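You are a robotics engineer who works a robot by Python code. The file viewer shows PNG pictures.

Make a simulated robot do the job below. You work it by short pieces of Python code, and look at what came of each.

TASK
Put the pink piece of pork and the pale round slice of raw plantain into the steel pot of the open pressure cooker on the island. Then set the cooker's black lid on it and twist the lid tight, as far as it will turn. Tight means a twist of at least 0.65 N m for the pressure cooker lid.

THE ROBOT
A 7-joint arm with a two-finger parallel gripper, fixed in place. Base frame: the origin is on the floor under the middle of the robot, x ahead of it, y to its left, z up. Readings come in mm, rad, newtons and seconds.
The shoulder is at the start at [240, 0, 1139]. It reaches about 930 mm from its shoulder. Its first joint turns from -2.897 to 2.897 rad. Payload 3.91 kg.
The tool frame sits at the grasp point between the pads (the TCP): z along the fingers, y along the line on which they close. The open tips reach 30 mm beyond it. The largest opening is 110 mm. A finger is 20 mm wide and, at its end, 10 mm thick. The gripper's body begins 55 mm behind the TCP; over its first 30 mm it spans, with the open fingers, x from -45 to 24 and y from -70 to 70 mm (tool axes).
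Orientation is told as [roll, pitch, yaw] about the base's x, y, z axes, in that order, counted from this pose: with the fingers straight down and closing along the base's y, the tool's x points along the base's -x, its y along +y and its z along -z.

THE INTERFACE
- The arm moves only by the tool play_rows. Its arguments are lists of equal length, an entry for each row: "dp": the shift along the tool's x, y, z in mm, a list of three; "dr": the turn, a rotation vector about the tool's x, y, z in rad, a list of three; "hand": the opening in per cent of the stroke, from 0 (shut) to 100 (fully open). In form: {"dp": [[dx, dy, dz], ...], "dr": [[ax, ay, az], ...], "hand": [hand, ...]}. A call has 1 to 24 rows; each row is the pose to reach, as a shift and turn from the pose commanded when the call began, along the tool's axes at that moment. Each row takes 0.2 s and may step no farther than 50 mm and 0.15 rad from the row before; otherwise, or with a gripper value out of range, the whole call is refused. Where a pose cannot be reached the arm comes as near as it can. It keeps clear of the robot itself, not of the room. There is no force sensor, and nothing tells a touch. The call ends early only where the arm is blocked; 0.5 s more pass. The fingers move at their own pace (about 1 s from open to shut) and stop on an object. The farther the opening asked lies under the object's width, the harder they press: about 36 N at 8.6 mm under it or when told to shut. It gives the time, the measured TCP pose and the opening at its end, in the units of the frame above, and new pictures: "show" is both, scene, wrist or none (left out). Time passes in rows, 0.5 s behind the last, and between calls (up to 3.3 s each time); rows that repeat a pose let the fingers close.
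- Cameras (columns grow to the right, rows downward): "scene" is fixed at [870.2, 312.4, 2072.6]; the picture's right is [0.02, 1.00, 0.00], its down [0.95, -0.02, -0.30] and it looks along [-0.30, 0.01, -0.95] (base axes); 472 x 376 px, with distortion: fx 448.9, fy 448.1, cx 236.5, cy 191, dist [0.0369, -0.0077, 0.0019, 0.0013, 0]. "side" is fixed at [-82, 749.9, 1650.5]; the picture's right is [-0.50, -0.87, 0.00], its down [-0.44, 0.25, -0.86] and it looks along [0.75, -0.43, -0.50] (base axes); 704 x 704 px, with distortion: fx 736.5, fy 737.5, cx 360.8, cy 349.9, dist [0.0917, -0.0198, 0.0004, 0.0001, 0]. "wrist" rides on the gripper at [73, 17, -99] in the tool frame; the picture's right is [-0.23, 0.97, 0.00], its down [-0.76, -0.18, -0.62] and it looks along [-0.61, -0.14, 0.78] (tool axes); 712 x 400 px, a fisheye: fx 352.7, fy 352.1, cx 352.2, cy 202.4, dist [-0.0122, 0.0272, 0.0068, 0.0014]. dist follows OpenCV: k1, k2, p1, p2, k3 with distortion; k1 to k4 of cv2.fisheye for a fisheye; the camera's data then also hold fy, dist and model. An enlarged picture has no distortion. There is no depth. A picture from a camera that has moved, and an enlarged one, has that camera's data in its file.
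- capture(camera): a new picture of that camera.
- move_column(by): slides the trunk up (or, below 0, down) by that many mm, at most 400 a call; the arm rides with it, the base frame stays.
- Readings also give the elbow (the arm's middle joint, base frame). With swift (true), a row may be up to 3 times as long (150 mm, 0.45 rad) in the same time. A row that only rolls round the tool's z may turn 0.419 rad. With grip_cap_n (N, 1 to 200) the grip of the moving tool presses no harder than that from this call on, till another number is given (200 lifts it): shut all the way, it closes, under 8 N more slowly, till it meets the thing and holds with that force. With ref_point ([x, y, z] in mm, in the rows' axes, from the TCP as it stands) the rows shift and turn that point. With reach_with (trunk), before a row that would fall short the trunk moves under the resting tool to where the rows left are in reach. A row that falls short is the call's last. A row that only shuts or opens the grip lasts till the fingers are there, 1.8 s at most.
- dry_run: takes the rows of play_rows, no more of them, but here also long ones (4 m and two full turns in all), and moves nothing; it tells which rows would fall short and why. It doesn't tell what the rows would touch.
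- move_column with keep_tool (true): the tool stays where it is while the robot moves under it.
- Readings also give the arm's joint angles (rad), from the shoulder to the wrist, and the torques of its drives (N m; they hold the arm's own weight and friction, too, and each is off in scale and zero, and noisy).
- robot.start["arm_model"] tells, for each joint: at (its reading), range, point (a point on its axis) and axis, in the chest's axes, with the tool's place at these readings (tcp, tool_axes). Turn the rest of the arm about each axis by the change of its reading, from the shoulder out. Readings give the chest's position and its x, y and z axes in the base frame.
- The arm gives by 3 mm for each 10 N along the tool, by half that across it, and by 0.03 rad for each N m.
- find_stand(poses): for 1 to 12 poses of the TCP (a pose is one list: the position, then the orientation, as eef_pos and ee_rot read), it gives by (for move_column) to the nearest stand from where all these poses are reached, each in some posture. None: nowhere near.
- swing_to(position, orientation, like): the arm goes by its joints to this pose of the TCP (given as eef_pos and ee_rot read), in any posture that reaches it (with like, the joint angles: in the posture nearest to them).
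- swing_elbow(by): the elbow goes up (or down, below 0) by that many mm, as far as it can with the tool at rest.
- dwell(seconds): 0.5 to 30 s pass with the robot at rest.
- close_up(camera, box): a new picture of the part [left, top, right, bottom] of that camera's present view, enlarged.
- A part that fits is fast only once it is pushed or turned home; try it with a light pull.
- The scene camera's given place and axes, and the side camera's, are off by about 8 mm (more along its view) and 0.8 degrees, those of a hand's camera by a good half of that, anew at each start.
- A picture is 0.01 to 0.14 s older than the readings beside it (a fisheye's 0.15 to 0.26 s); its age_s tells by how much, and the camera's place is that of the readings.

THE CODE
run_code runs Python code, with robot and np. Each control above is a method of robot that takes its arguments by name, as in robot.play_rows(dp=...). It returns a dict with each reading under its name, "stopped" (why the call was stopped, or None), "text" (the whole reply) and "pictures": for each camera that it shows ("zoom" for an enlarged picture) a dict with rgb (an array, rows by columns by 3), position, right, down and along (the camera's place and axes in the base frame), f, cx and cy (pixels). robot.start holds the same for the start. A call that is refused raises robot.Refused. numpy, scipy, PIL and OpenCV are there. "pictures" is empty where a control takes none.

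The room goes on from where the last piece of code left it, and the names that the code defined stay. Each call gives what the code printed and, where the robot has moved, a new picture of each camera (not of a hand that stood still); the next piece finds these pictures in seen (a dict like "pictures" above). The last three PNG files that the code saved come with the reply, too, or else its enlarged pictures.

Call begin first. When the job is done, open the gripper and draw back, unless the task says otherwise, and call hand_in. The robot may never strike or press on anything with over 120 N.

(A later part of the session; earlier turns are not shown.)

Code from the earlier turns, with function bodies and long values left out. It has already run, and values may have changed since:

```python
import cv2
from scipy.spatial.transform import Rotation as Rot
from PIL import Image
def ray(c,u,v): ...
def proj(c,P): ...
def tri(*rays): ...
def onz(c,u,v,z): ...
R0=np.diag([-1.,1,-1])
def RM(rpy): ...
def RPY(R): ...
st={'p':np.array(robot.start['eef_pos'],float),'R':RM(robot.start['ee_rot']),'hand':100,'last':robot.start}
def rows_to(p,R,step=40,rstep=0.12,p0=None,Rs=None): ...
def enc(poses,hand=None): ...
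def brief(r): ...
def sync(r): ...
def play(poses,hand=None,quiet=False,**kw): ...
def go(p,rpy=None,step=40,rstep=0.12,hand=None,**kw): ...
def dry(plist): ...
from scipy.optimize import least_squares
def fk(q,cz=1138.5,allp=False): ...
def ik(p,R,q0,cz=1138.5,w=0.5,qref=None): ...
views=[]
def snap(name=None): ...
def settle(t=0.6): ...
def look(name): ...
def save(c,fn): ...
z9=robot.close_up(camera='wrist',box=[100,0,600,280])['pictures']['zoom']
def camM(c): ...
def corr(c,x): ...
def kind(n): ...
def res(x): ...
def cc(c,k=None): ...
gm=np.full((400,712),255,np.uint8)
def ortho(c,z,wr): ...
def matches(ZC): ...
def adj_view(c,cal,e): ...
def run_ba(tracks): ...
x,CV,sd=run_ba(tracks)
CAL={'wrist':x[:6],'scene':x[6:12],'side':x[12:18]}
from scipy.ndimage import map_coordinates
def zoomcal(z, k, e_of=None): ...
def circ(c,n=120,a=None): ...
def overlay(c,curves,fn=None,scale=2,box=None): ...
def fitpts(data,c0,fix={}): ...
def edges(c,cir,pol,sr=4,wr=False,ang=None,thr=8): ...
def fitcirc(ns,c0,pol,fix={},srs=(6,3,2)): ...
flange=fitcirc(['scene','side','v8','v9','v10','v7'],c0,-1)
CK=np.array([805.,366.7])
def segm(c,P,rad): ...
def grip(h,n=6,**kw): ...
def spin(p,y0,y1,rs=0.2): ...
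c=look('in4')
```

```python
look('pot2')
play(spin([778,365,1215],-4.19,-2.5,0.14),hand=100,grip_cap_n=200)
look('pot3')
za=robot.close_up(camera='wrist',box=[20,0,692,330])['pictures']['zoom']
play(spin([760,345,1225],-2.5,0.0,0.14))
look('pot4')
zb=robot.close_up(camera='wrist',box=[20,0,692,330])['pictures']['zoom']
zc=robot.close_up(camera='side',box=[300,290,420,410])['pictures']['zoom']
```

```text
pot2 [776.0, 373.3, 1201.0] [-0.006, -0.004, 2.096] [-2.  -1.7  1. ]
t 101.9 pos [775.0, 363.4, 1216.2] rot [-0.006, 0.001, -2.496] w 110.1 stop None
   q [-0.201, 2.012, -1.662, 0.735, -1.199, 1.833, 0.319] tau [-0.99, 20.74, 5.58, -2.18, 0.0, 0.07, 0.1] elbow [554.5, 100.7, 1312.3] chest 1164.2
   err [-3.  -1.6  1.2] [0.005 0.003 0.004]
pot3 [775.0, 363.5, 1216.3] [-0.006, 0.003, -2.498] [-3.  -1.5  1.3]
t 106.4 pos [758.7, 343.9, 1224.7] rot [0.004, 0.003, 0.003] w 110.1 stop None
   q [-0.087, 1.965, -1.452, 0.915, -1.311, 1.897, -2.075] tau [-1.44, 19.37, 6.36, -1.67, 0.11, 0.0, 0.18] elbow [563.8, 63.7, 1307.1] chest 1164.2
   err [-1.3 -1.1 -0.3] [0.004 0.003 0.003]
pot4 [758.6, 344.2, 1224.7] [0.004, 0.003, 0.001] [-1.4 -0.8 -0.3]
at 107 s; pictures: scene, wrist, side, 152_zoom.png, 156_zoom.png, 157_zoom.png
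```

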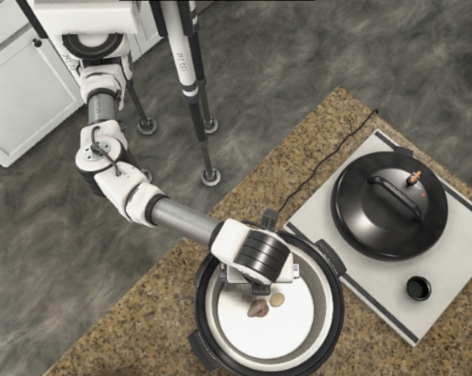

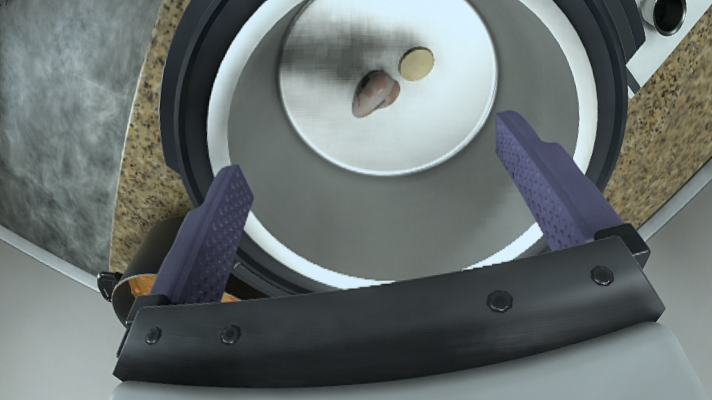

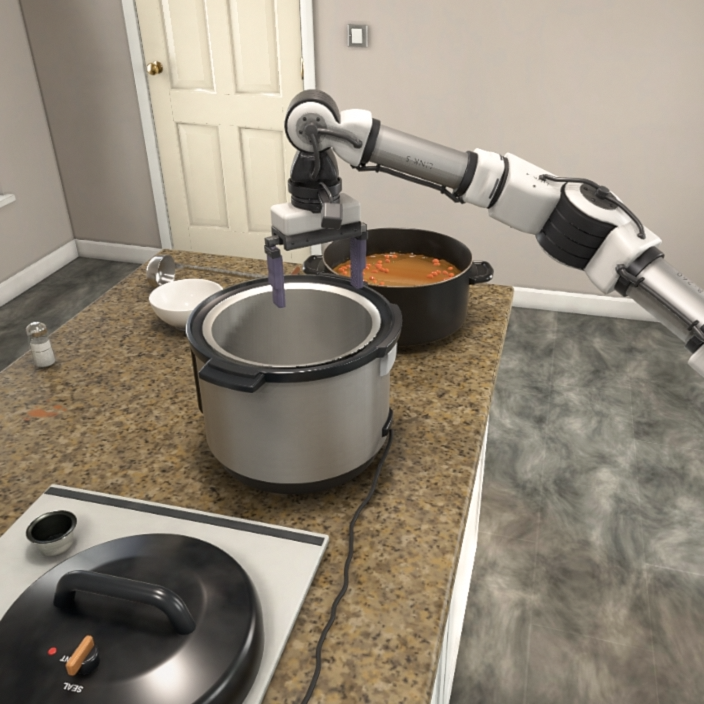

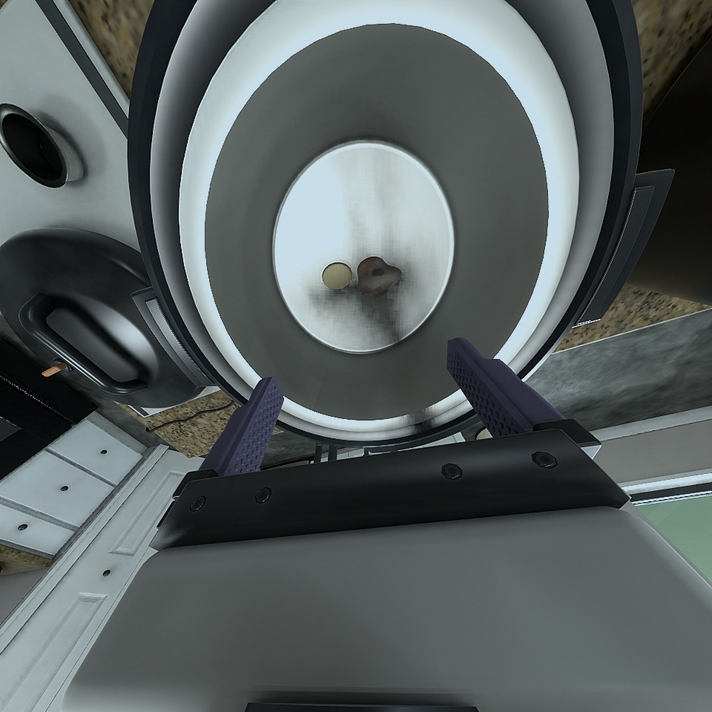

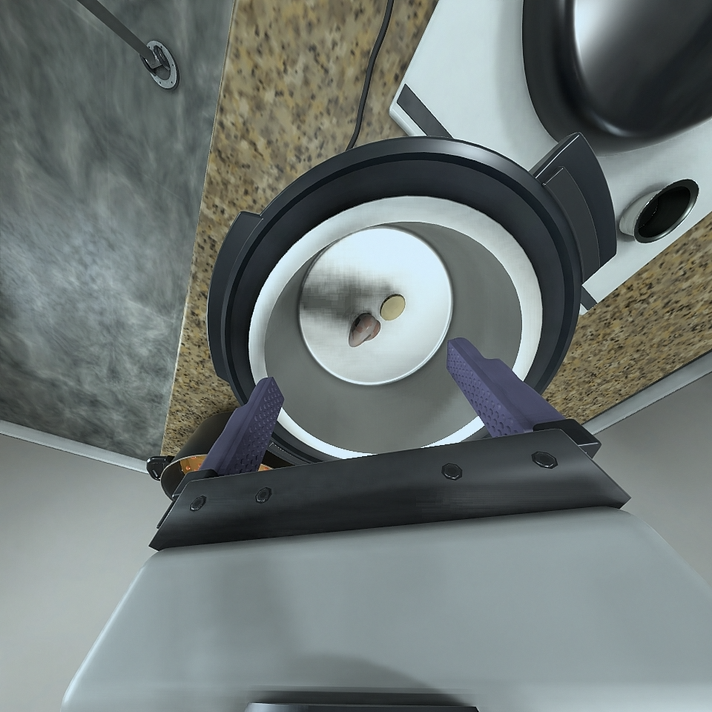

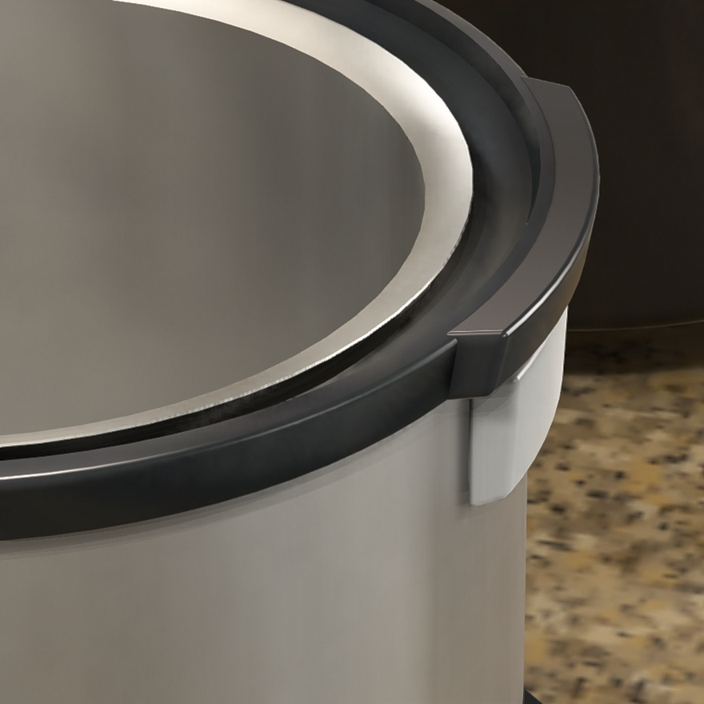

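```python
for c in views:
    if c['name'] not in CV: CV[c['name']]=corr(c,CAL['wrist'])
flange2=fitcirc(['pot1','pot2','pot3','pot4','v8','v9','side','scene'],flange,-1,srs=(4,3,2))
for n in ['pot1','pot2','pot3','pot4','v8','v9']: fitcirc([n],flange,-1,fix={3:129.7},srs=(4,3,2))
dry([([600,480,1230],[0,-0.2,0.6]),([480,590,1130],[0,-0.35,0.8]),([440,620,1100],[0,-0.4,1.4])])
go([600,480,1230],[0,-0.2,0.6])
go([480,600,1120],[0,-0.3,0.8]); look('l1')
zl1=robot.close_up(camera='wrist',box=[170,0,600,300])['pictures']['zoom']
```

```text
[ 805.5  366.7 1140.7  129.6] 0.28 [37, 50, 86, 66, 153, 128, 180, 180]
[ 806.8  367.1 1141.2  129.7] 0.22 [68]
[ 804.2  367.2 1140.8  129.7] 0.24 [69]
[ 805.8  366.4 1140.1  129.7] 0.25 [87]
[ 805.4  366.9 1140.2  129.7] 0.02 [66]
[ 805.2  366.5 1141.2  129.7] 0.24 [153]
[ 805.2  367.1 1141.3  129.7] 0.25 [129]
every row is in reach
t 108.8 pos [596.2, 481.4, 1231.6] rot [0.0, -0.204, 0.602] w 110.1 stop None
   q [-0.246, 2.019, -1.41, 1.274, -1.346, 1.724, -2.171] tau [-0.9, 16.67, 7.78, -2.94, -0.05, -0.13, 0.1] elbow [545.6, 109.5, 1323.7] chest 1163.4
   err [-3.8  1.4  1.6] [ 0.002 -0.003  0.002]
t 110.5 pos [477.9, 598.2, 1121.3] rot [0.004, -0.303, 0.801] w 110.1 stop None
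   q [-0.531, 1.895, -1.56, 1.346, -1.522, 1.508, -2.054] tau [-1.35, 17.88, 8.43, -2.31, -0.31, -0.19, 0.07] elbow [517.1, 201.0, 1278.9] chest 1163.4
   err [-2.1 -1.8  1.3] [0.005 0.001 0.002]
l1 [478.0, 598.3, 1121.5] [0.006, -0.304, 0.801] [-2.  -1.7  1.5]
at 111 s; pictures: scene, wrist, side, 164_zoom.png
```

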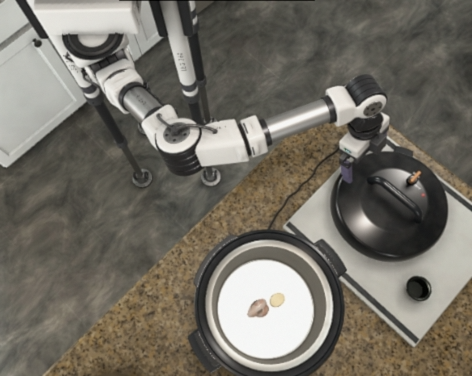

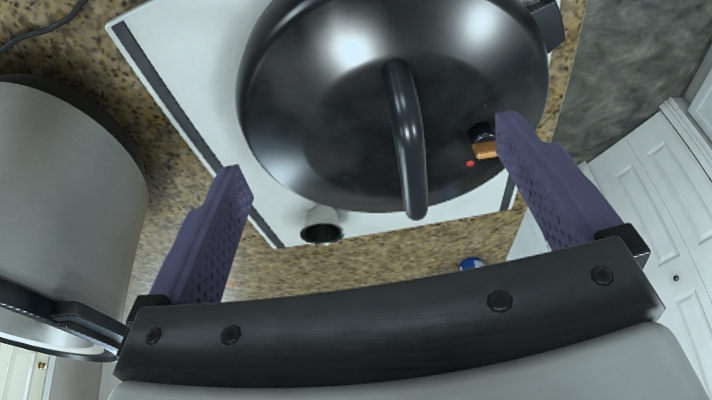

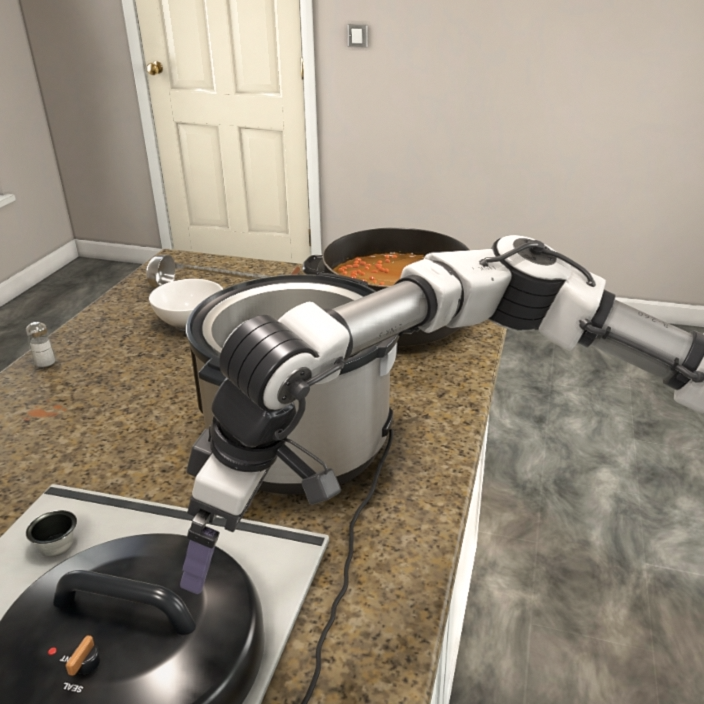

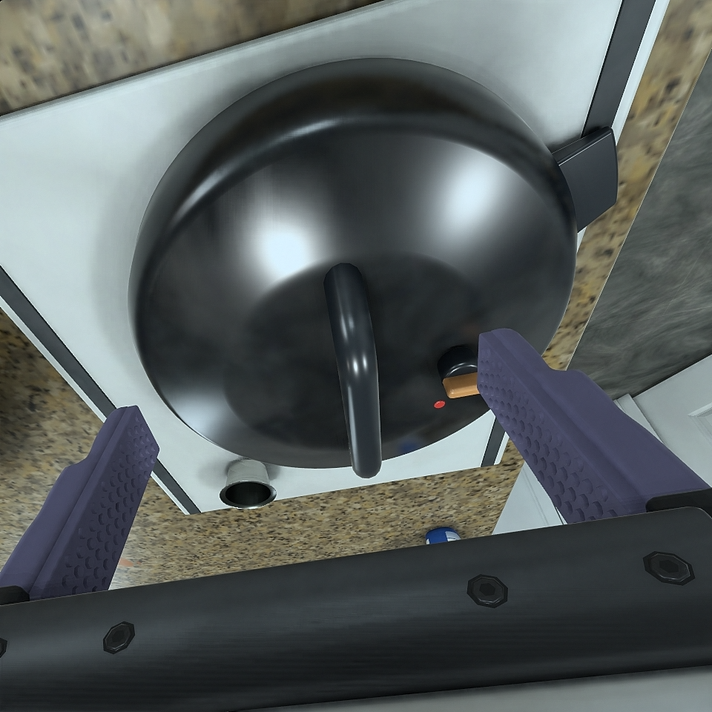

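```python
dry([([400,480,1080],[0,-0.5,0.9]),([400,480,965],[0,-0.6,0.9])])
go([400,480,1080],[0,-0.5,0.9]); go([400,480,975],[0,-0.65,0.9],step=25); look('l2')
zl2=robot.close_up(camera='wrist',box=[190,20,560,300])['pictures']['zoom']
go([420,520,1120],[0,-0.3,0.9],step=30)
R1=Rot.from_rotvec(-0.3*np.array([-np.sin(1.15),np.cos(1.15),0])).as_matrix()@RM([0,0,-0.7])
dry([([500,660,1130],R1)])
go([490,670,1130],R1); look('l3')
zl3=robot.close_up(camera='wrist',box=[170,0,600,300])['pictures']['zoom']
```

```text
every row is in reach
t 112.3 pos [397.5, 476.5, 1082.5] rot [0.003, -0.505, 0.899] w 110.1 stop None
   q [-0.246, 1.892, -1.478, 2.091, -1.751, 1.435, -1.646] tau [-1.64, 12.91, 8.02, -2.66, -0.44, 0.1, 0.1] elbow [562.1, 117.3, 1278.4] chest 1163.4
   err [-2.5 -3.5  2.5] [ 0.006 -0.001  0.   ]
t 113.7 pos [397.3, 479.6, 976.9] rot [0.006, -0.646, 0.893] w 110.1 stop None
   q [-0.286, 1.777, -1.74, 2.197, -2.166, 1.354, -1.419] tau [-1.04, 13.4, 8.19, -0.96, -0.68, 0.05, 0.14] elbow [568.2, 134.1, 1228.4] chest 1160.7
   err [-2.7 -0.4  1.9] [-0.     0.006 -0.003]
l2 [397.4, 479.4, 977.2] [0.006, -0.646, 0.893] [-2.6 -0.6  2.2]
t 115.9 pos [417.4, 518.6, 1121.6] rot [0.009, -0.299, 0.904] w 110.1 stop None
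   q [-0.351, 1.911, -1.445, 1.751, -1.492, 1.518, -1.915] tau [-1.53, 15.27, 8.18, -3.11, -0.37, -0.12, 0.09] elbow [543.4, 149.5, 1285.3] chest 1160.6
   err [-2.6 -1.4  1.6] [0.005 0.007 0.007]
every row is in reach
t 119.1 pos [488.0, 669.9, 1131.0] rot [0.285, 0.082, -0.691] w 110.1 stop None
   q [-0.738, 1.852, -1.576, 0.935, -1.492, 1.477, -0.75] tau [-0.71, 21.25, 6.74, -1.67, -0.22, -0.32, 0.15] elbow [471.4, 258.7, 1260.8] chest 1160.7
   err [-2.  -0.1  1. ] [-0.003  0.003 -0.003]
l3 [488.4, 669.5, 1131.3] [0.29, 0.079, -0.69] [-1.6 -0.5  1.3]
at 120 s; pictures: scene, wrist, side, 171_zoom.png, 177_zoom.png
```

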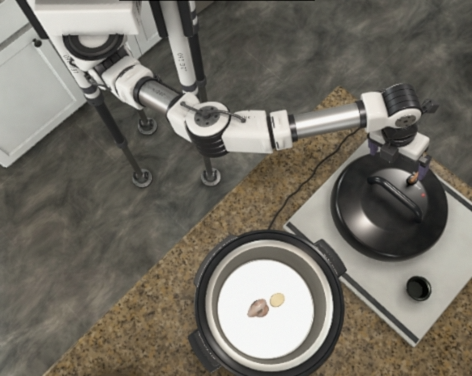

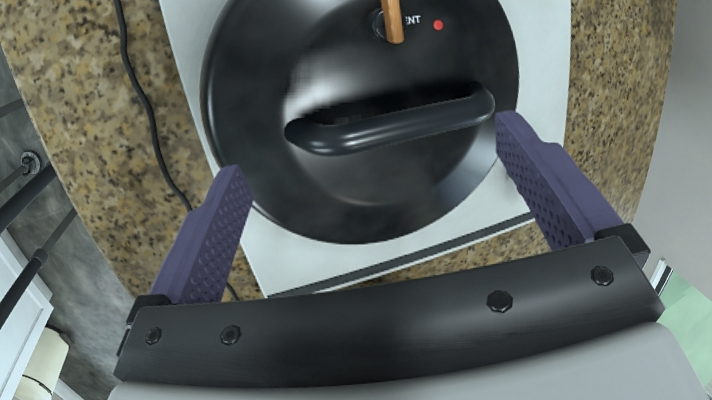

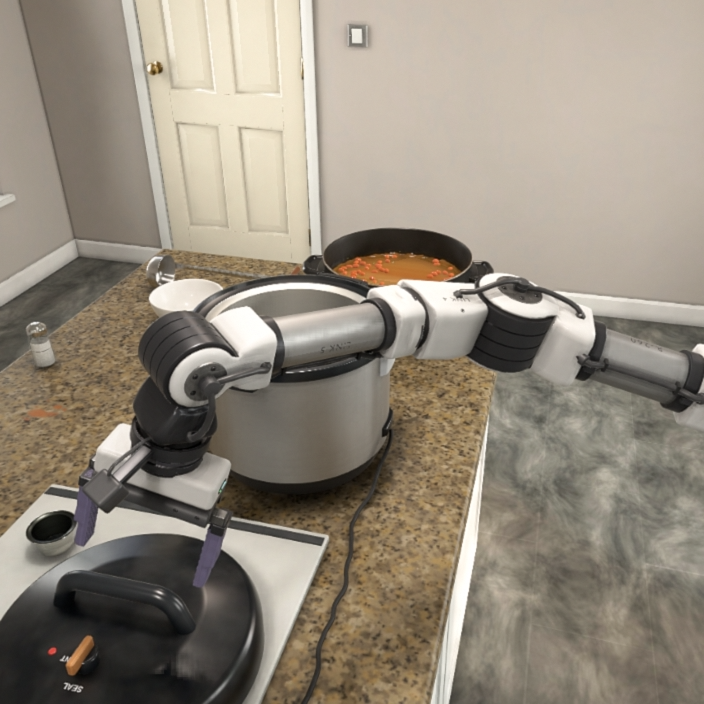

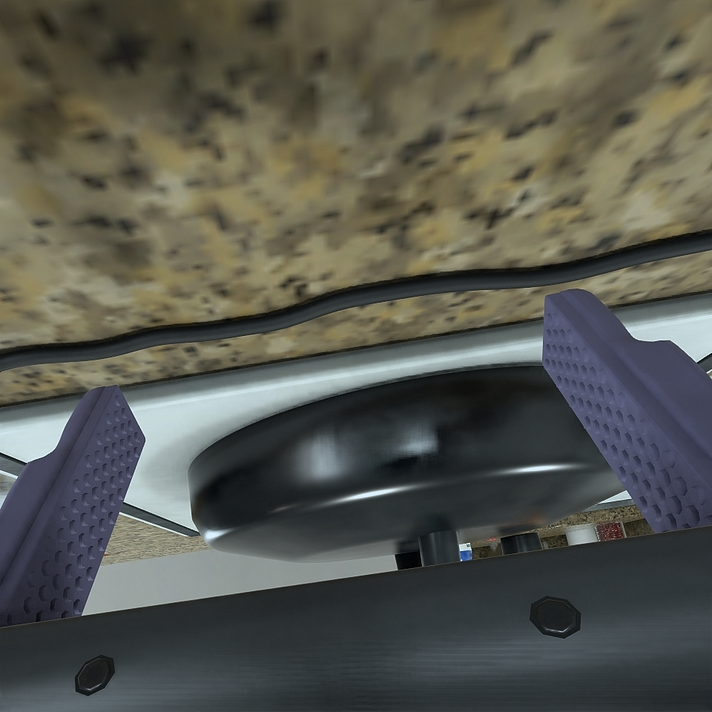

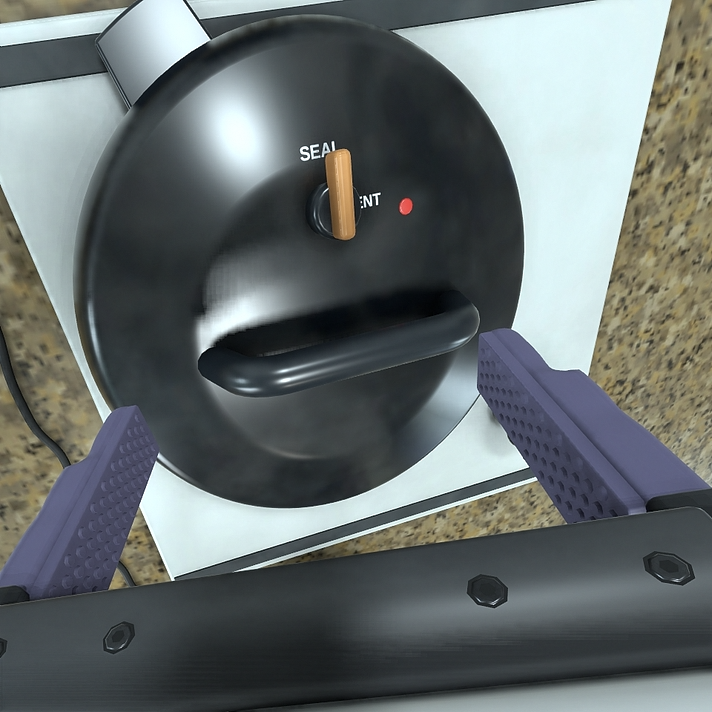

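```python
from scipy.spatial import ConvexHull
for c in views:
    if c['name'] not in CV: CV[c['name']]=corr(c,CAL['wrist'])
CV['zl1'],CV['zl2'],CV['zl3']=[corr(z,CAL['wrist']) for z in(zl1,zl2,zl3)]
def lidpts(p):
    cx,cy,zb,rb,zs_,rs_,rf,zt,rt=p
    L=[circ([cx,cy,zb,rb],180),circ([cx,cy,zt,rt],180)]
    for a in (0,0.3,0.6,0.9,1.2): L.append(circ([cx,cy,zs_+rf*np.sin(a),rs_-rf+rf*np.cos(a)],180))
    return np.vstack(L)
def sil(c,P):
    uv=proj(c,P); return uv[ConvexHull(uv).vertices]
def sdist(poly,pts):
    A=poly;B=np.roll(poly,-1,0);T=B-A;L=np.linalg.norm(T,axis=1);N=np.stack([T[:,1],-T[:,0]],1)/L[:,None]
    return ((pts[:,None]-A[None])*N[None]).sum(2).max(1)
def siledges(c,poly,sr,wr):
    g=cv2.GaussianBlur(c['rgb'].astype(np.float32).mean(2),(0,0),0.7);h,w=g.shape;out=[]
    B=np.roll(poly,-1,0);ts=np.arange(-sr,sr+.01,.25)
    for a,b in zip(poly,B):
        q=(a+b)/2;T=(b-a)/np.linalg.norm(b-a);n=np.array([T[1],-T[0]])
        if not(sr+4<q[0]<w-sr-4 and sr+4<q[1]<h-sr-4): continue
        if wr and gm[int(q[1]),int(q[0])]==0: continue
        pr=map_coordinates(g,[q[1]+ts*n[1],q[0]+ts*n[0]],order=1);d=np.gradient(pr,.25);i=d.argmax()
        if d[i]>12 and 2<i<len(ts)-3:
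            e=q+ts[i]*n; ins_=c['rgb'][int(round(e[1]-3*n[1])),int(round(e[0]-3*n[0]))].astype(int)
            if ins_[2]-ins_[1]<12: out.append(e)
    return np.array(out)
lp=np.array([545,705,925,140,960,140,10,987,75.])
ns=['v5','v6','v7','v8','zl1','zl2','zl3','scene','side']
for sr in (14,7,4,3):
    data=[(CV[n],siledges(CV[n],sil(CV[n],lidpts(lp)),sr*(0.5 if n=='scene' else 1),n[0]=='v')) for n in ns]
    def f(p):
        P=lidpts(p); return np.r_[np.concatenate([sdist(sil(c,P),e) for c,e in data if len(e)]),(p[8]-75)/5,(p[6]-10)/5,(p[7]-987)/2]
    o=least_squares(f,lp,loss='cauchy',f_scale=1.0);lp=o.x;print(lp.round(1),np.median(abs(o.fun)),[len(e) for c,e in data])
cur=[circ([lp[0],lp[1],lp[2],lp[3]]),circ([lp[0],lp[1],lp[4],lp[5]]),circ([lp[0],lp[1],lp[7],lp[8]])]
Image.fromarray(np.hstack([overlay(CV[n],cur,None,1) for n in('zl1','zl2')])).save('a.png')
Image.fromarray(overlay(CV['zl3'],cur,None,1)).save('b.png')
```

```text
[544.6 700.7 923.8 148.1 956.7 144.5  17.3 988.1  84.4] 0.37724866925602313 [113, 151, 123, 89, 104, 66, 124, 174, 91]
[544.1 700.5 924.2 148.7 951.8 146.3  25.  987.8  88. ] 0.4389266229968458 [117, 146, 123, 91, 150, 86, 152, 174, 93]
[544.2 700.6 924.2 148.7 951.3 146.5  25.5 987.6  92.2] 0.4615033520662827 [111, 145, 122, 91, 143, 93, 147, 175, 95]
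[544.2 700.5 924.3 148.8 951.1 146.6  26.  987.6  93.6] 0.4630752077754239 [106, 143, 120, 89, 143, 73, 146, 169, 95]
at 120 s; pictures: a.png, b.png
```

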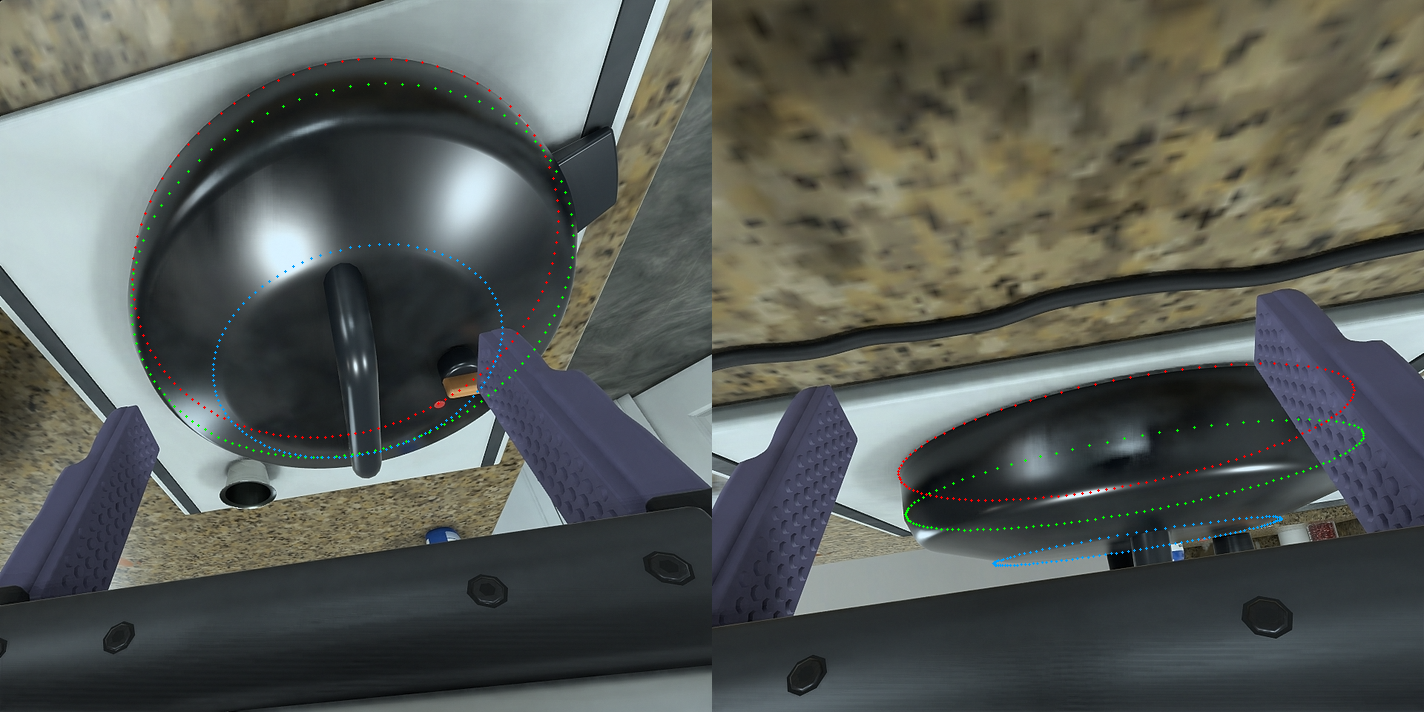

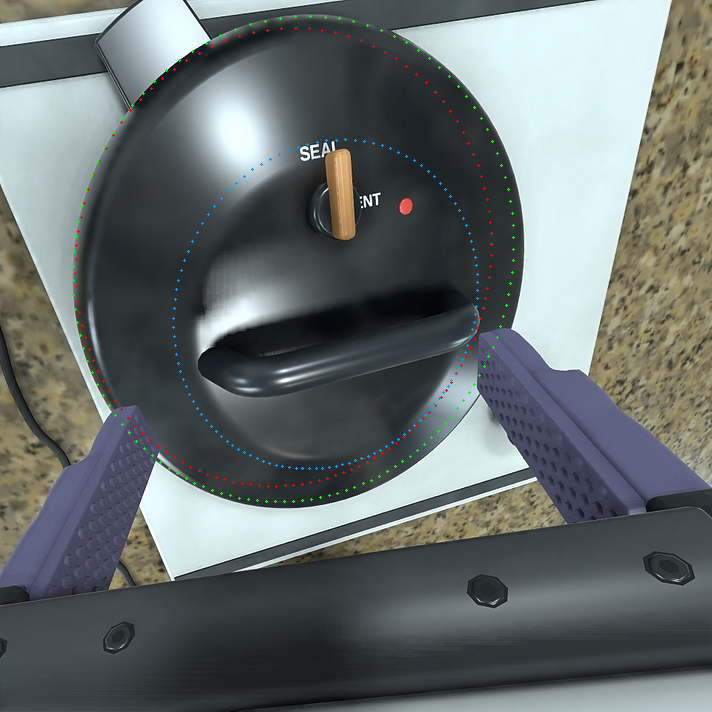

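```python
LC=np.array([544.2,700.6])
def crop(c,box,s,fn):
    im=cv2.resize(c['rgb'][box[1]:box[3],box[0]:box[2]],None,fx=s,fy=s,interpolation=cv2.INTER_CUBIC)
    im=(255*(im/255.)**0.6).astype(np.uint8); 
    if fn: Image.fromarray(im).save(fn)
    return im
hd=[('zl3',[(270,396),(350,376),(440,353),(270,360),(350,341),(430,321)]),('zl1',[(338,350),(345,400),(351,450),(377,350),(379,400),(381,450)]),('side',[(87,572),(155,586),(85,590),(155,604)]),('v7',[(421,110),(421,160),(445,110),(442,160)])]
def fh(p):
    a=np.array([np.cos(p[2]),np.sin(p[2]),0]);n=np.array([-a[1],a[0],0]);c0=np.r_[LC,p[1]]+n*p[0];out=[]
    for nm,L in hd:
        for uv in L:
            o,d=ray(CV[nm],*uv);m=np.cross(d,a);m/=np.linalg.norm(m);out.append(abs((o-c0)@m)-p[3])
    return np.array(out)
o=least_squares(fh,[0,1020,0.8,10]);hp=o.x;print(hp.round(3),o.fun.round(1))
def pol(P,C): return round(float(np.hypot(*(P[:2]-C))),1),round(float(np.degrees(np.arctan2(*(P[:2]-C)[::-1]))),1),round(float(P[2]),1)
for nm,L in [('tab1',[('zl1',(611,130)),('zl3',(98,38))]),('valve',[('zl3',(340,153)),('side',(70,671))]),('valve2',[('zl3',(345,236)),('side',(89,638)),('zl1',(447,392))]),('red',[('zl3',(406,206)),('zl1',(439,404)),('side',(52,651))])]:
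    P,e=tri(*[ray(CV[n],*uv) for n,uv in L]);print(nm,P,e,pol(P,LC))
print('tab other',pol(onz(CV['zl1'],616,203,940),LC))
CV['zb']=corr(zb,CAL['wrist']);CV['zc']=corr(zc,CAL['side']);CV['z9']=corr(z9,CAL['wrist'])
for nm,L in [('arc1',[('zc',(502,333)),('zb',(241,212)),('z9',(360,85))]),('arc2',[('zc',(571,87)),('zb',(217,375)),('z9',(180,267))]),('h1',[('zb',(578,134)),('z9',(665,226))])]:
    P,e=tri(*[ray(CV[n],*uv) for n,uv in L]);print(nm,P,e,pol(P,CK))
a=np.array([np.cos(hp[2]),np.sin(hp[2]),0]);n=np.array([-a[1],a[0],0])
ax=np.r_[LC,hp[1]]+n*hp[0]+a*np.arange(-70,71,10)[:,None]
Image.fromarray(np.hstack([overlay(CV['zl3'],[ax],None,2,[150,120,520,450]),overlay(CV['side'],[ax],None,4,[30,530,230,695])])).save('a.png')
crop(CV['zb'],(190,110,630,400),3,'b.png');
```

```text
[  -0.434 1027.945    0.783    9.251] [ 0.1  0.4  0.6 -1.4 -1.7 -1.6  0.   0.   0.7  0.6  0.5  0.4 -1.7 -1.7  0.9  0.1  1.2  0.   0.7  1.7]
tab1 [373.2 747.9 927.8] [0.9, 0.9] (177.4, 164.5, 927.8)
valve [ 485.3  764.3 1005.6] [0.9, 0.9] (86.8, 132.8, 1005.6)
valve2 [ 506.9  739.5 1012.9] [0.4, 0.5, 0.1] (53.9, 133.8, 1012.9)
red [535.1 775.  986.7] [0.8, 0.8, 0.1] (75.0, 97.0, 986.7)
tab other (173.7, 152.6, 940.0)
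arc1 [ 663.   293.3 1144.8] [0.6, 0.4, 0.2] (159.8, -152.7, 1144.8)
arc2 [ 762.8  211.8 1144.4] [1.2, 0.5, 0.9] (160.5, -105.2, 1144.4)
h1 [ 674.3  491.1 1130.3] [0.2, 0.2] (180.4, 136.4, 1130.3)
at 120 s; pictures: a.png, b.png
```

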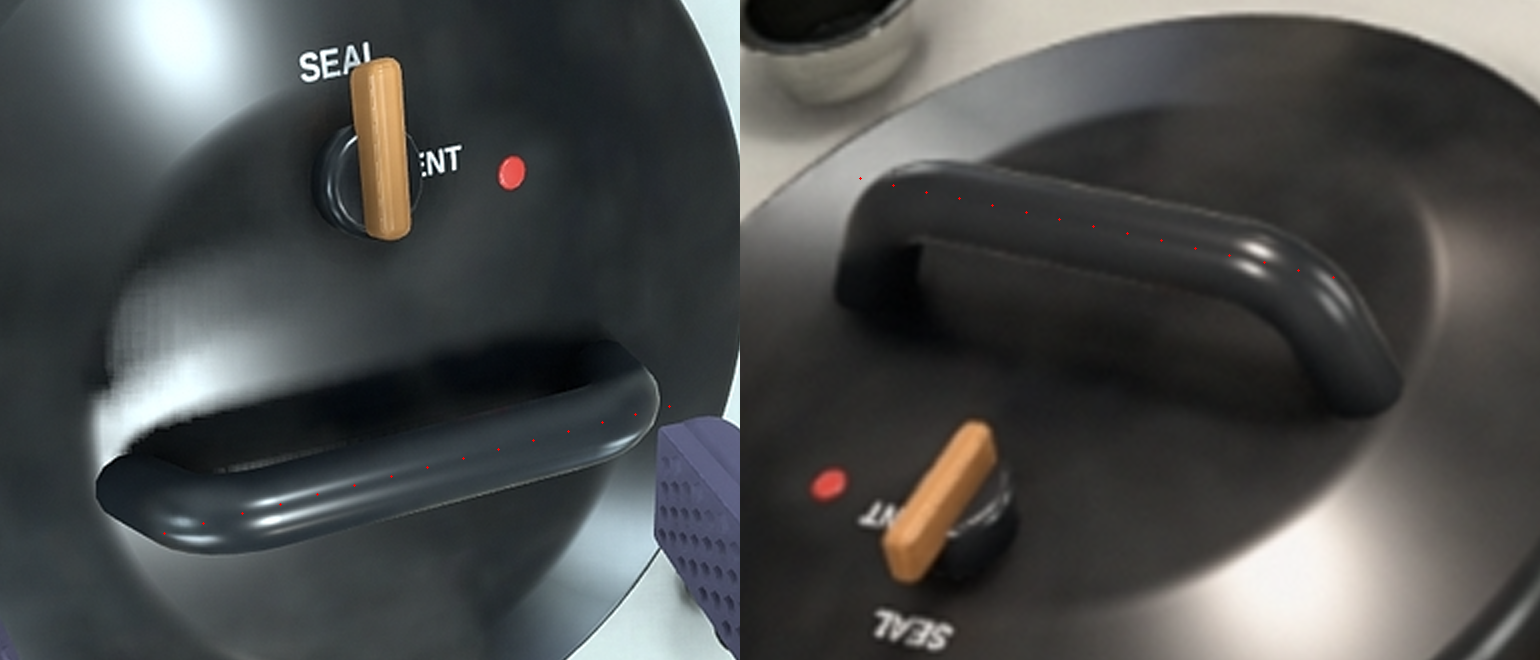

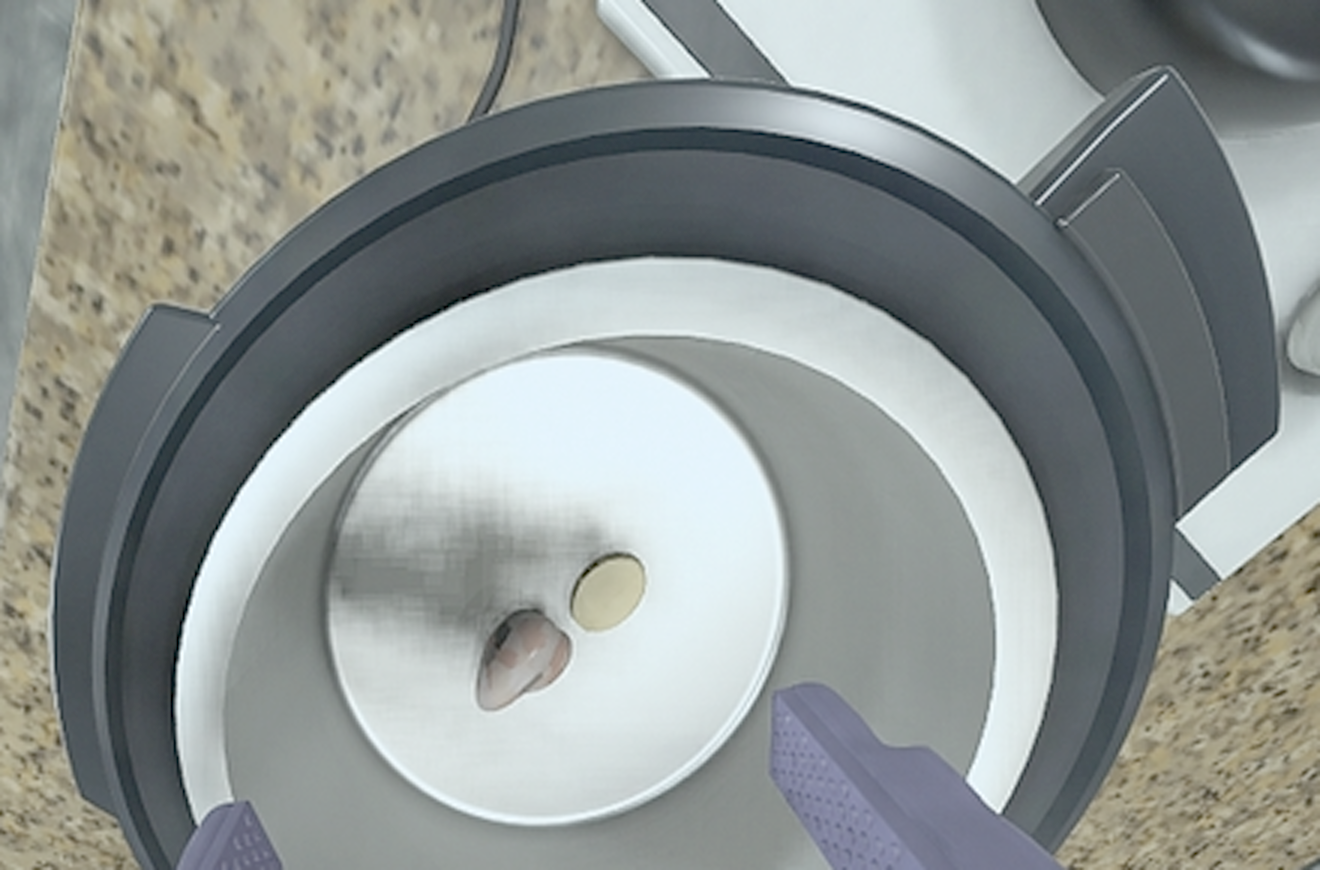

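```python
dry([([380,600,1130],[0,-0.3,0.9]),([320,640,1080],[0,-0.5,1.2]),([320,640,985],[0,-0.55,1.2])])
go([380,600,1130],[0,-0.3,0.9]); go([315,640,1080],[0,-0.5,1.2]); go([315,640,985],[0,-0.55,1.2],step=20); look('l4')
CV['l4']=corr(views[-1],CAL['wrist'])
u,v=proj(CV['l4'],[380,760,930])[0];print(u,v)
zl4=robot.close_up(camera='wrist',box=[int(u-80),int(v-80),int(u+80),int(v+80)])['pictures']['zoom']
CV['zl4']=corr(zl4,CAL['wrist'])
crop(zl4,(0,0,712,712),1,'a.png');
```

```text
every row is in reach
t 122.9 pos [379.3, 599.7, 1134.0] rot [0.003, -0.304, 0.9] w 110.1 stop None
   q [-0.623, 1.906, -1.51, 1.459, -1.524, 1.552, -1.943] tau [-1.06, 16.71, 8.49, -2.56, -0.18, -0.05, 0.09] elbow [494.8, 224.9, 1283.9] chest 1163.3
   err [-0.7 -0.3  4. ] [ 0.005 -0.     0.001]
t 124.2 pos [312.3, 638.0, 1081.2] rot [-0.002, -0.499, 1.204] w 110.1 stop None
   q [-0.696, 1.843, -1.59, 1.58, -1.747, 1.323, -2.012] tau [-0.83, 16.72, 9.07, -2.15, -0.37, -0.24, 0.15] elbow [483.1, 251.5, 1257.2] chest 1163.3
   err [-2.7 -2.   1.2] [-0.002 -0.001  0.003]
t 125.5 pos [311.0, 638.5, 986.9] rot [0.004, -0.549, 1.199] w 110.1 stop None
   q [-0.693, 1.735, -1.726, 1.651, -1.946, 1.19, -1.876] tau [-1.06, 17.19, 8.88, -1.43, -0.46, -0.16, 0.13] elbow [491.5, 253.6, 1218.1] chest 1163.3
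   err [-4.  -1.5  1.9] [0.    0.004 0.001]
l4 [311.1, 638.0, 987.4] [0.004, -0.549, 1.199] [-3.9 -2.   2.4]
360.7042066445243 193.82924243593104
at 126 s; pictures: scene, wrist, side, a.png
```

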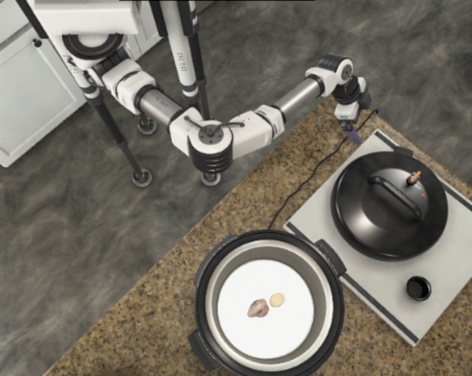

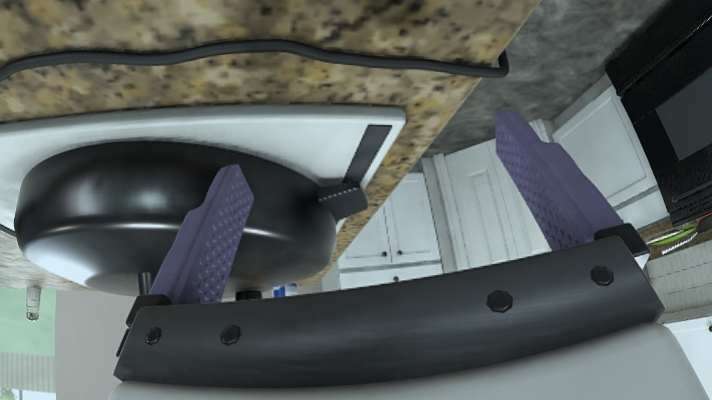

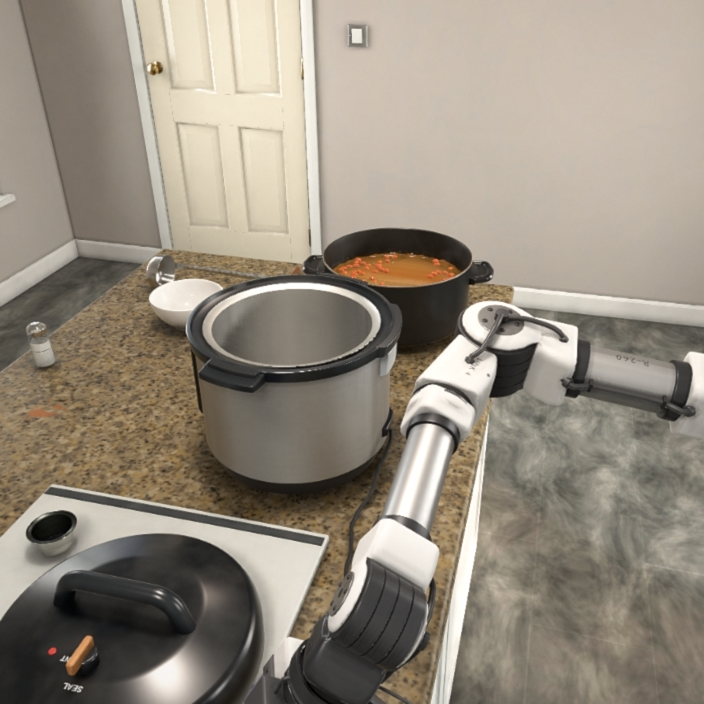

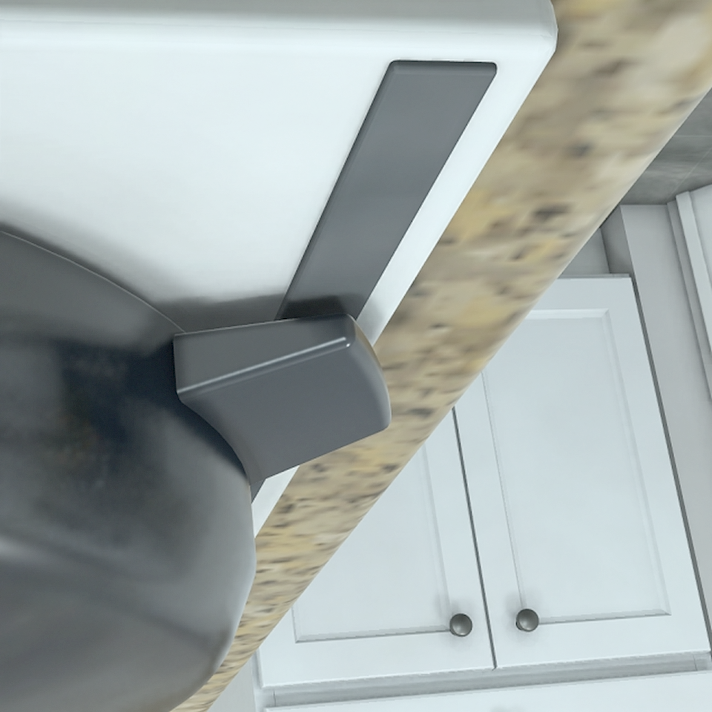

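```python
def RG(psi,th,flip=True): return Rot.from_euler('z',psi).as_matrix()@Rot.from_euler('y',-th).as_matrix()@Rot.from_euler('z',np.pi*flip).as_matrix()@R0
go([315,640,1120],[0,-0.4,1.0],step=25)
q0=np.array([-0.7,1.8,-1.55,0.9,-1.5,1.4,1.0])
for th in (0.35,0.42,0.5):
    print('th',th)
    q=q0
    for p,psi in [([544.2,700.6,1090],45),([544.2,700.6,1026],45),([500,620,1200],45),([520,570,1280],45),([805,367,1280],45),([805,367,1275],90),([805,367,1265],100),([805,367,1245],110),([805,367,1245],100),([805,367,1245],60),([805,367,1240],0),([805,367,1240],-30),([805,367,1240],-45)]:
        q,e=ik(np.array(p,float),RG(np.radians(psi),th),q,cz=1163.3,w=2)
        pts=fk(q,1163.3,True)[2]
        print('  ',p,psi,q.round(2),'err',round(e,1),'elbow',pts[3].round(),'d',np.linalg.norm(pts[5]-pts[1]).round())
```

```text
t 127.7 pos [314.2, 638.9, 1121.3] rot [0.002, -0.398, 1.0] w 110.1 stop None
   q [-0.775, 1.902, -1.564, 1.424, -1.616, 1.48, -1.927] tau [-1.52, 18.12, 8.09, -2.7, -0.44, -0.03, 0.09] elbow [456.3, 263.8, 1281.4] chest 1163.2
   err [-0.8 -1.1  1.3] [-0.001  0.003  0.001]
th 0.35
   [544.2, 700.6, 1090] 45 [-0.9   1.78 -1.67  0.59 -1.61  1.42  0.71] err 0.0 elbow [ 432.  298. 1233.] d 709.0
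   [544.2, 700.6, 1026] 45 [-0.85  1.7  -1.69  0.69 -1.64  1.34  0.78] err 0.0 elbow [ 448.  292. 1205.] d 701.0
   [500, 620, 1200] 45 [-0.62  1.98 -1.54  1.11 -1.51  1.58  0.95] err 0.0 elbow [ 487.  221. 1307.] d 650.0
   [520, 570, 1280] 45 [-0.51  2.08 -1.44  1.12 -1.43  1.68  0.89] err 0.0 elbow [ 494.  183. 1344.] d 648.0
   [805, 367, 1280] 45 [-0.06  2.   -1.37  0.89 -1.43  1.65  0.24] err 0.0 elbow [ 562.   53. 1320.] d 680.0
   [805, 367, 1275] 90 [-0.15  1.94 -1.28  0.62 -1.34  1.77 -0.66] err 0.0 elbow [ 562.   84. 1304.] d 707.0
   [805, 367, 1265] 100 [-0.2   1.93 -1.28  0.53 -1.34  1.82 -0.87] err 0.0 elbow [ 560.   98. 1300.] d 713.0
   [805, 367, 1245] 110 [-0.23  1.9  -1.28  0.48 -1.33  1.85 -1.07] err 0.0 elbow [ 560.  108. 1291.] d 716.0
   [805, 367, 1245] 100 [-0.14  1.89 -1.27  0.64 -1.33  1.78 -0.83] err 0.0 elbow [ 570.   81. 1287.] d 705.0
   [805, 367, 1245] 60 [-0.01  1.91 -1.31  0.96 -1.42  1.62  0.  ] err 0.0 elbow [ 575.   38. 1293.] d 671.0
   [805, 367, 1240] 0 [-0.12  1.99 -1.49  0.95 -1.58  1.72  1.06] err 0.0 elbow [ 560.   73. 1314.] d 673.0
   [805, 367, 1240] -30 [-0.28  2.   -1.58  0.72 -1.64  1.86  1.46] err 0.0 elbow [ 544.  125. 1312.] d 699.0
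   [805, 367, 1240] -45 [-0.42  1.99 -1.64  0.49 -1.68  1.93  1.59] err 0.0 elbow [ 528.  165. 1306.] d 716.0
th 0.42
   [544.2, 700.6, 1090] 45 [-0.83  1.79 -1.68  0.74 -1.64  1.36  0.81] err 0.0 elbow [ 452.  283. 1238.] d 696.0
   [544.2, 700.6, 1026] 45 [-0.8   1.71 -1.72  0.82 -1.68  1.28  0.87] err 0.0 elbow [ 463.  280. 1209.] d 689.0
   [500, 620, 1200] 45 [-0.59  1.99 -1.55  1.18 -1.54  1.52  1.  ] err 0.0 elbow [ 493.  211. 1311.] d 637.0
   [520, 570, 1280] 45 [-0.47  2.1  -1.44  1.2  -1.46  1.62  0.93] err 0.0 elbow [ 499.  172. 1348.] d 634.0
   [805, 367, 1280] 45 [ 0.    1.99 -1.34  1.   -1.44  1.58  0.28] err 0.0 elbow [ 566.   33. 1317.] d 666.0
   [805, 367, 1275] 90 [-0.09  1.91 -1.22  0.71 -1.32  1.72 -0.62] err 0.0 elbow [ 570.   64. 1296.] d 700.0
   [805, 367, 1265] 100 [-0.14  1.9  -1.22  0.61 -1.31  1.77 -0.84] err 0.0 elbow [ 568.   80. 1292.] d 708.0
   [805, 367, 1245] 110 [-0.18  1.88 -1.22  0.54 -1.31  1.82 -1.04] err 0.0 elbow [ 568.   93. 1283.] d 713.0
   [805, 367, 1245] 100 [-0.1   1.86 -1.22  0.71 -1.31  1.74 -0.8 ] err 0.0 elbow [ 576.   66. 1278.] d 700.0
   [805, 367, 1245] 60 [ 0.04  1.89 -1.27  1.05 -1.45  1.56  0.04] err 0.0 elbow [ 580.   20. 1285.] d 658.0
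   [805, 367, 1240] 0 [-0.09  1.98 -1.46  1.03 -1.65  1.69  1.11] err 0.0 elbow [ 564.   63. 1312.] d 661.0
   [805, 367, 1240] -30 [-0.27  1.99 -1.57  0.78 -1.71  1.86  1.49] err 0.0 elbow [ 547.  121. 1311.] d 693.0
   [805, 367, 1240] -45 [-0.41  1.98 -1.62  0.55 -1.75  1.94  1.62] err 0.0 elbow [ 530.  163. 1305.] d 712.0
th 0.5
   [544.2, 700.6, 1090] 45 [-0.77  1.8  -1.7   0.88 -1.7   1.3   0.9 ] err 0.0 elbow [ 466.  271. 1242.] d 682.0
   [544.2, 700.6, 1026] 45 [-0.75  1.73 -1.74  0.93 -1.75  1.22  0.96] err 0.0 elbow [ 476.  269. 1213.] d 675.0
   [500, 620, 1200] 45 [-0.55  2.01 -1.55  1.27 -1.59  1.47  1.06] err 0.0 elbow [ 499.  201. 1315.] d 622.0
   [520, 570, 1280] 45 [-0.43  2.11 -1.43  1.28 -1.5   1.56  0.98] err 0.0 elbow [ 504.  160. 1351.] d 619.0
   [805, 367, 1280] 45 [ 0.07  1.97 -1.31  1.1  -1.47  1.5   0.33] err 0.0 elbow [ 569.   12. 1312.] d 650.0
   [805, 367, 1275] 90 [-0.04  1.88 -1.17  0.8  -1.31  1.66 -0.59] err 0.0 elbow [ 577.   45. 1285.] d 691.0
   [805, 367, 1265] 100 [-0.09  1.86 -1.16  0.69 -1.29  1.73 -0.8 ] err 0.0 elbow [ 576.   62. 1281.] d 701.0
   [805, 367, 1245] 110 [-0.14  1.84 -1.16  0.6  -1.28  1.79 -1.02] err 0.0 elbow [ 575.   78. 1274.] d 709.0
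   [805, 367, 1245] 100 [-0.05  1.82 -1.16  0.77 -1.3   1.7  -0.78] err 0.0 elbow [ 583.   50. 1267.] d 693.0
   [805, 367, 1245] 60 [ 0.09  1.85 -1.22  1.14 -1.49  1.5   0.07] err 0.0 elbow [ 584.    2. 1273.] d 644.0
   [805, 367, 1240] 0 [-0.06  1.97 -1.43  1.12 -1.74  1.68  1.16] err 0.0 elbow [ 568.   53. 1307.] d 647.0
   [805, 367, 1240] -30 [-0.26  1.98 -1.54  0.85 -1.8   1.87  1.52] err 0.0 elbow [ 550.  117. 1307.] d 685.0
   [805, 367, 1240] -45 [-0.4   1.97 -1.6   0.6  -1.84  1.96  1.64] err 0.0 elbow [ 532.  162. 1302.] d 709.0
at 128 s; pictures: scene, wrist, side
```

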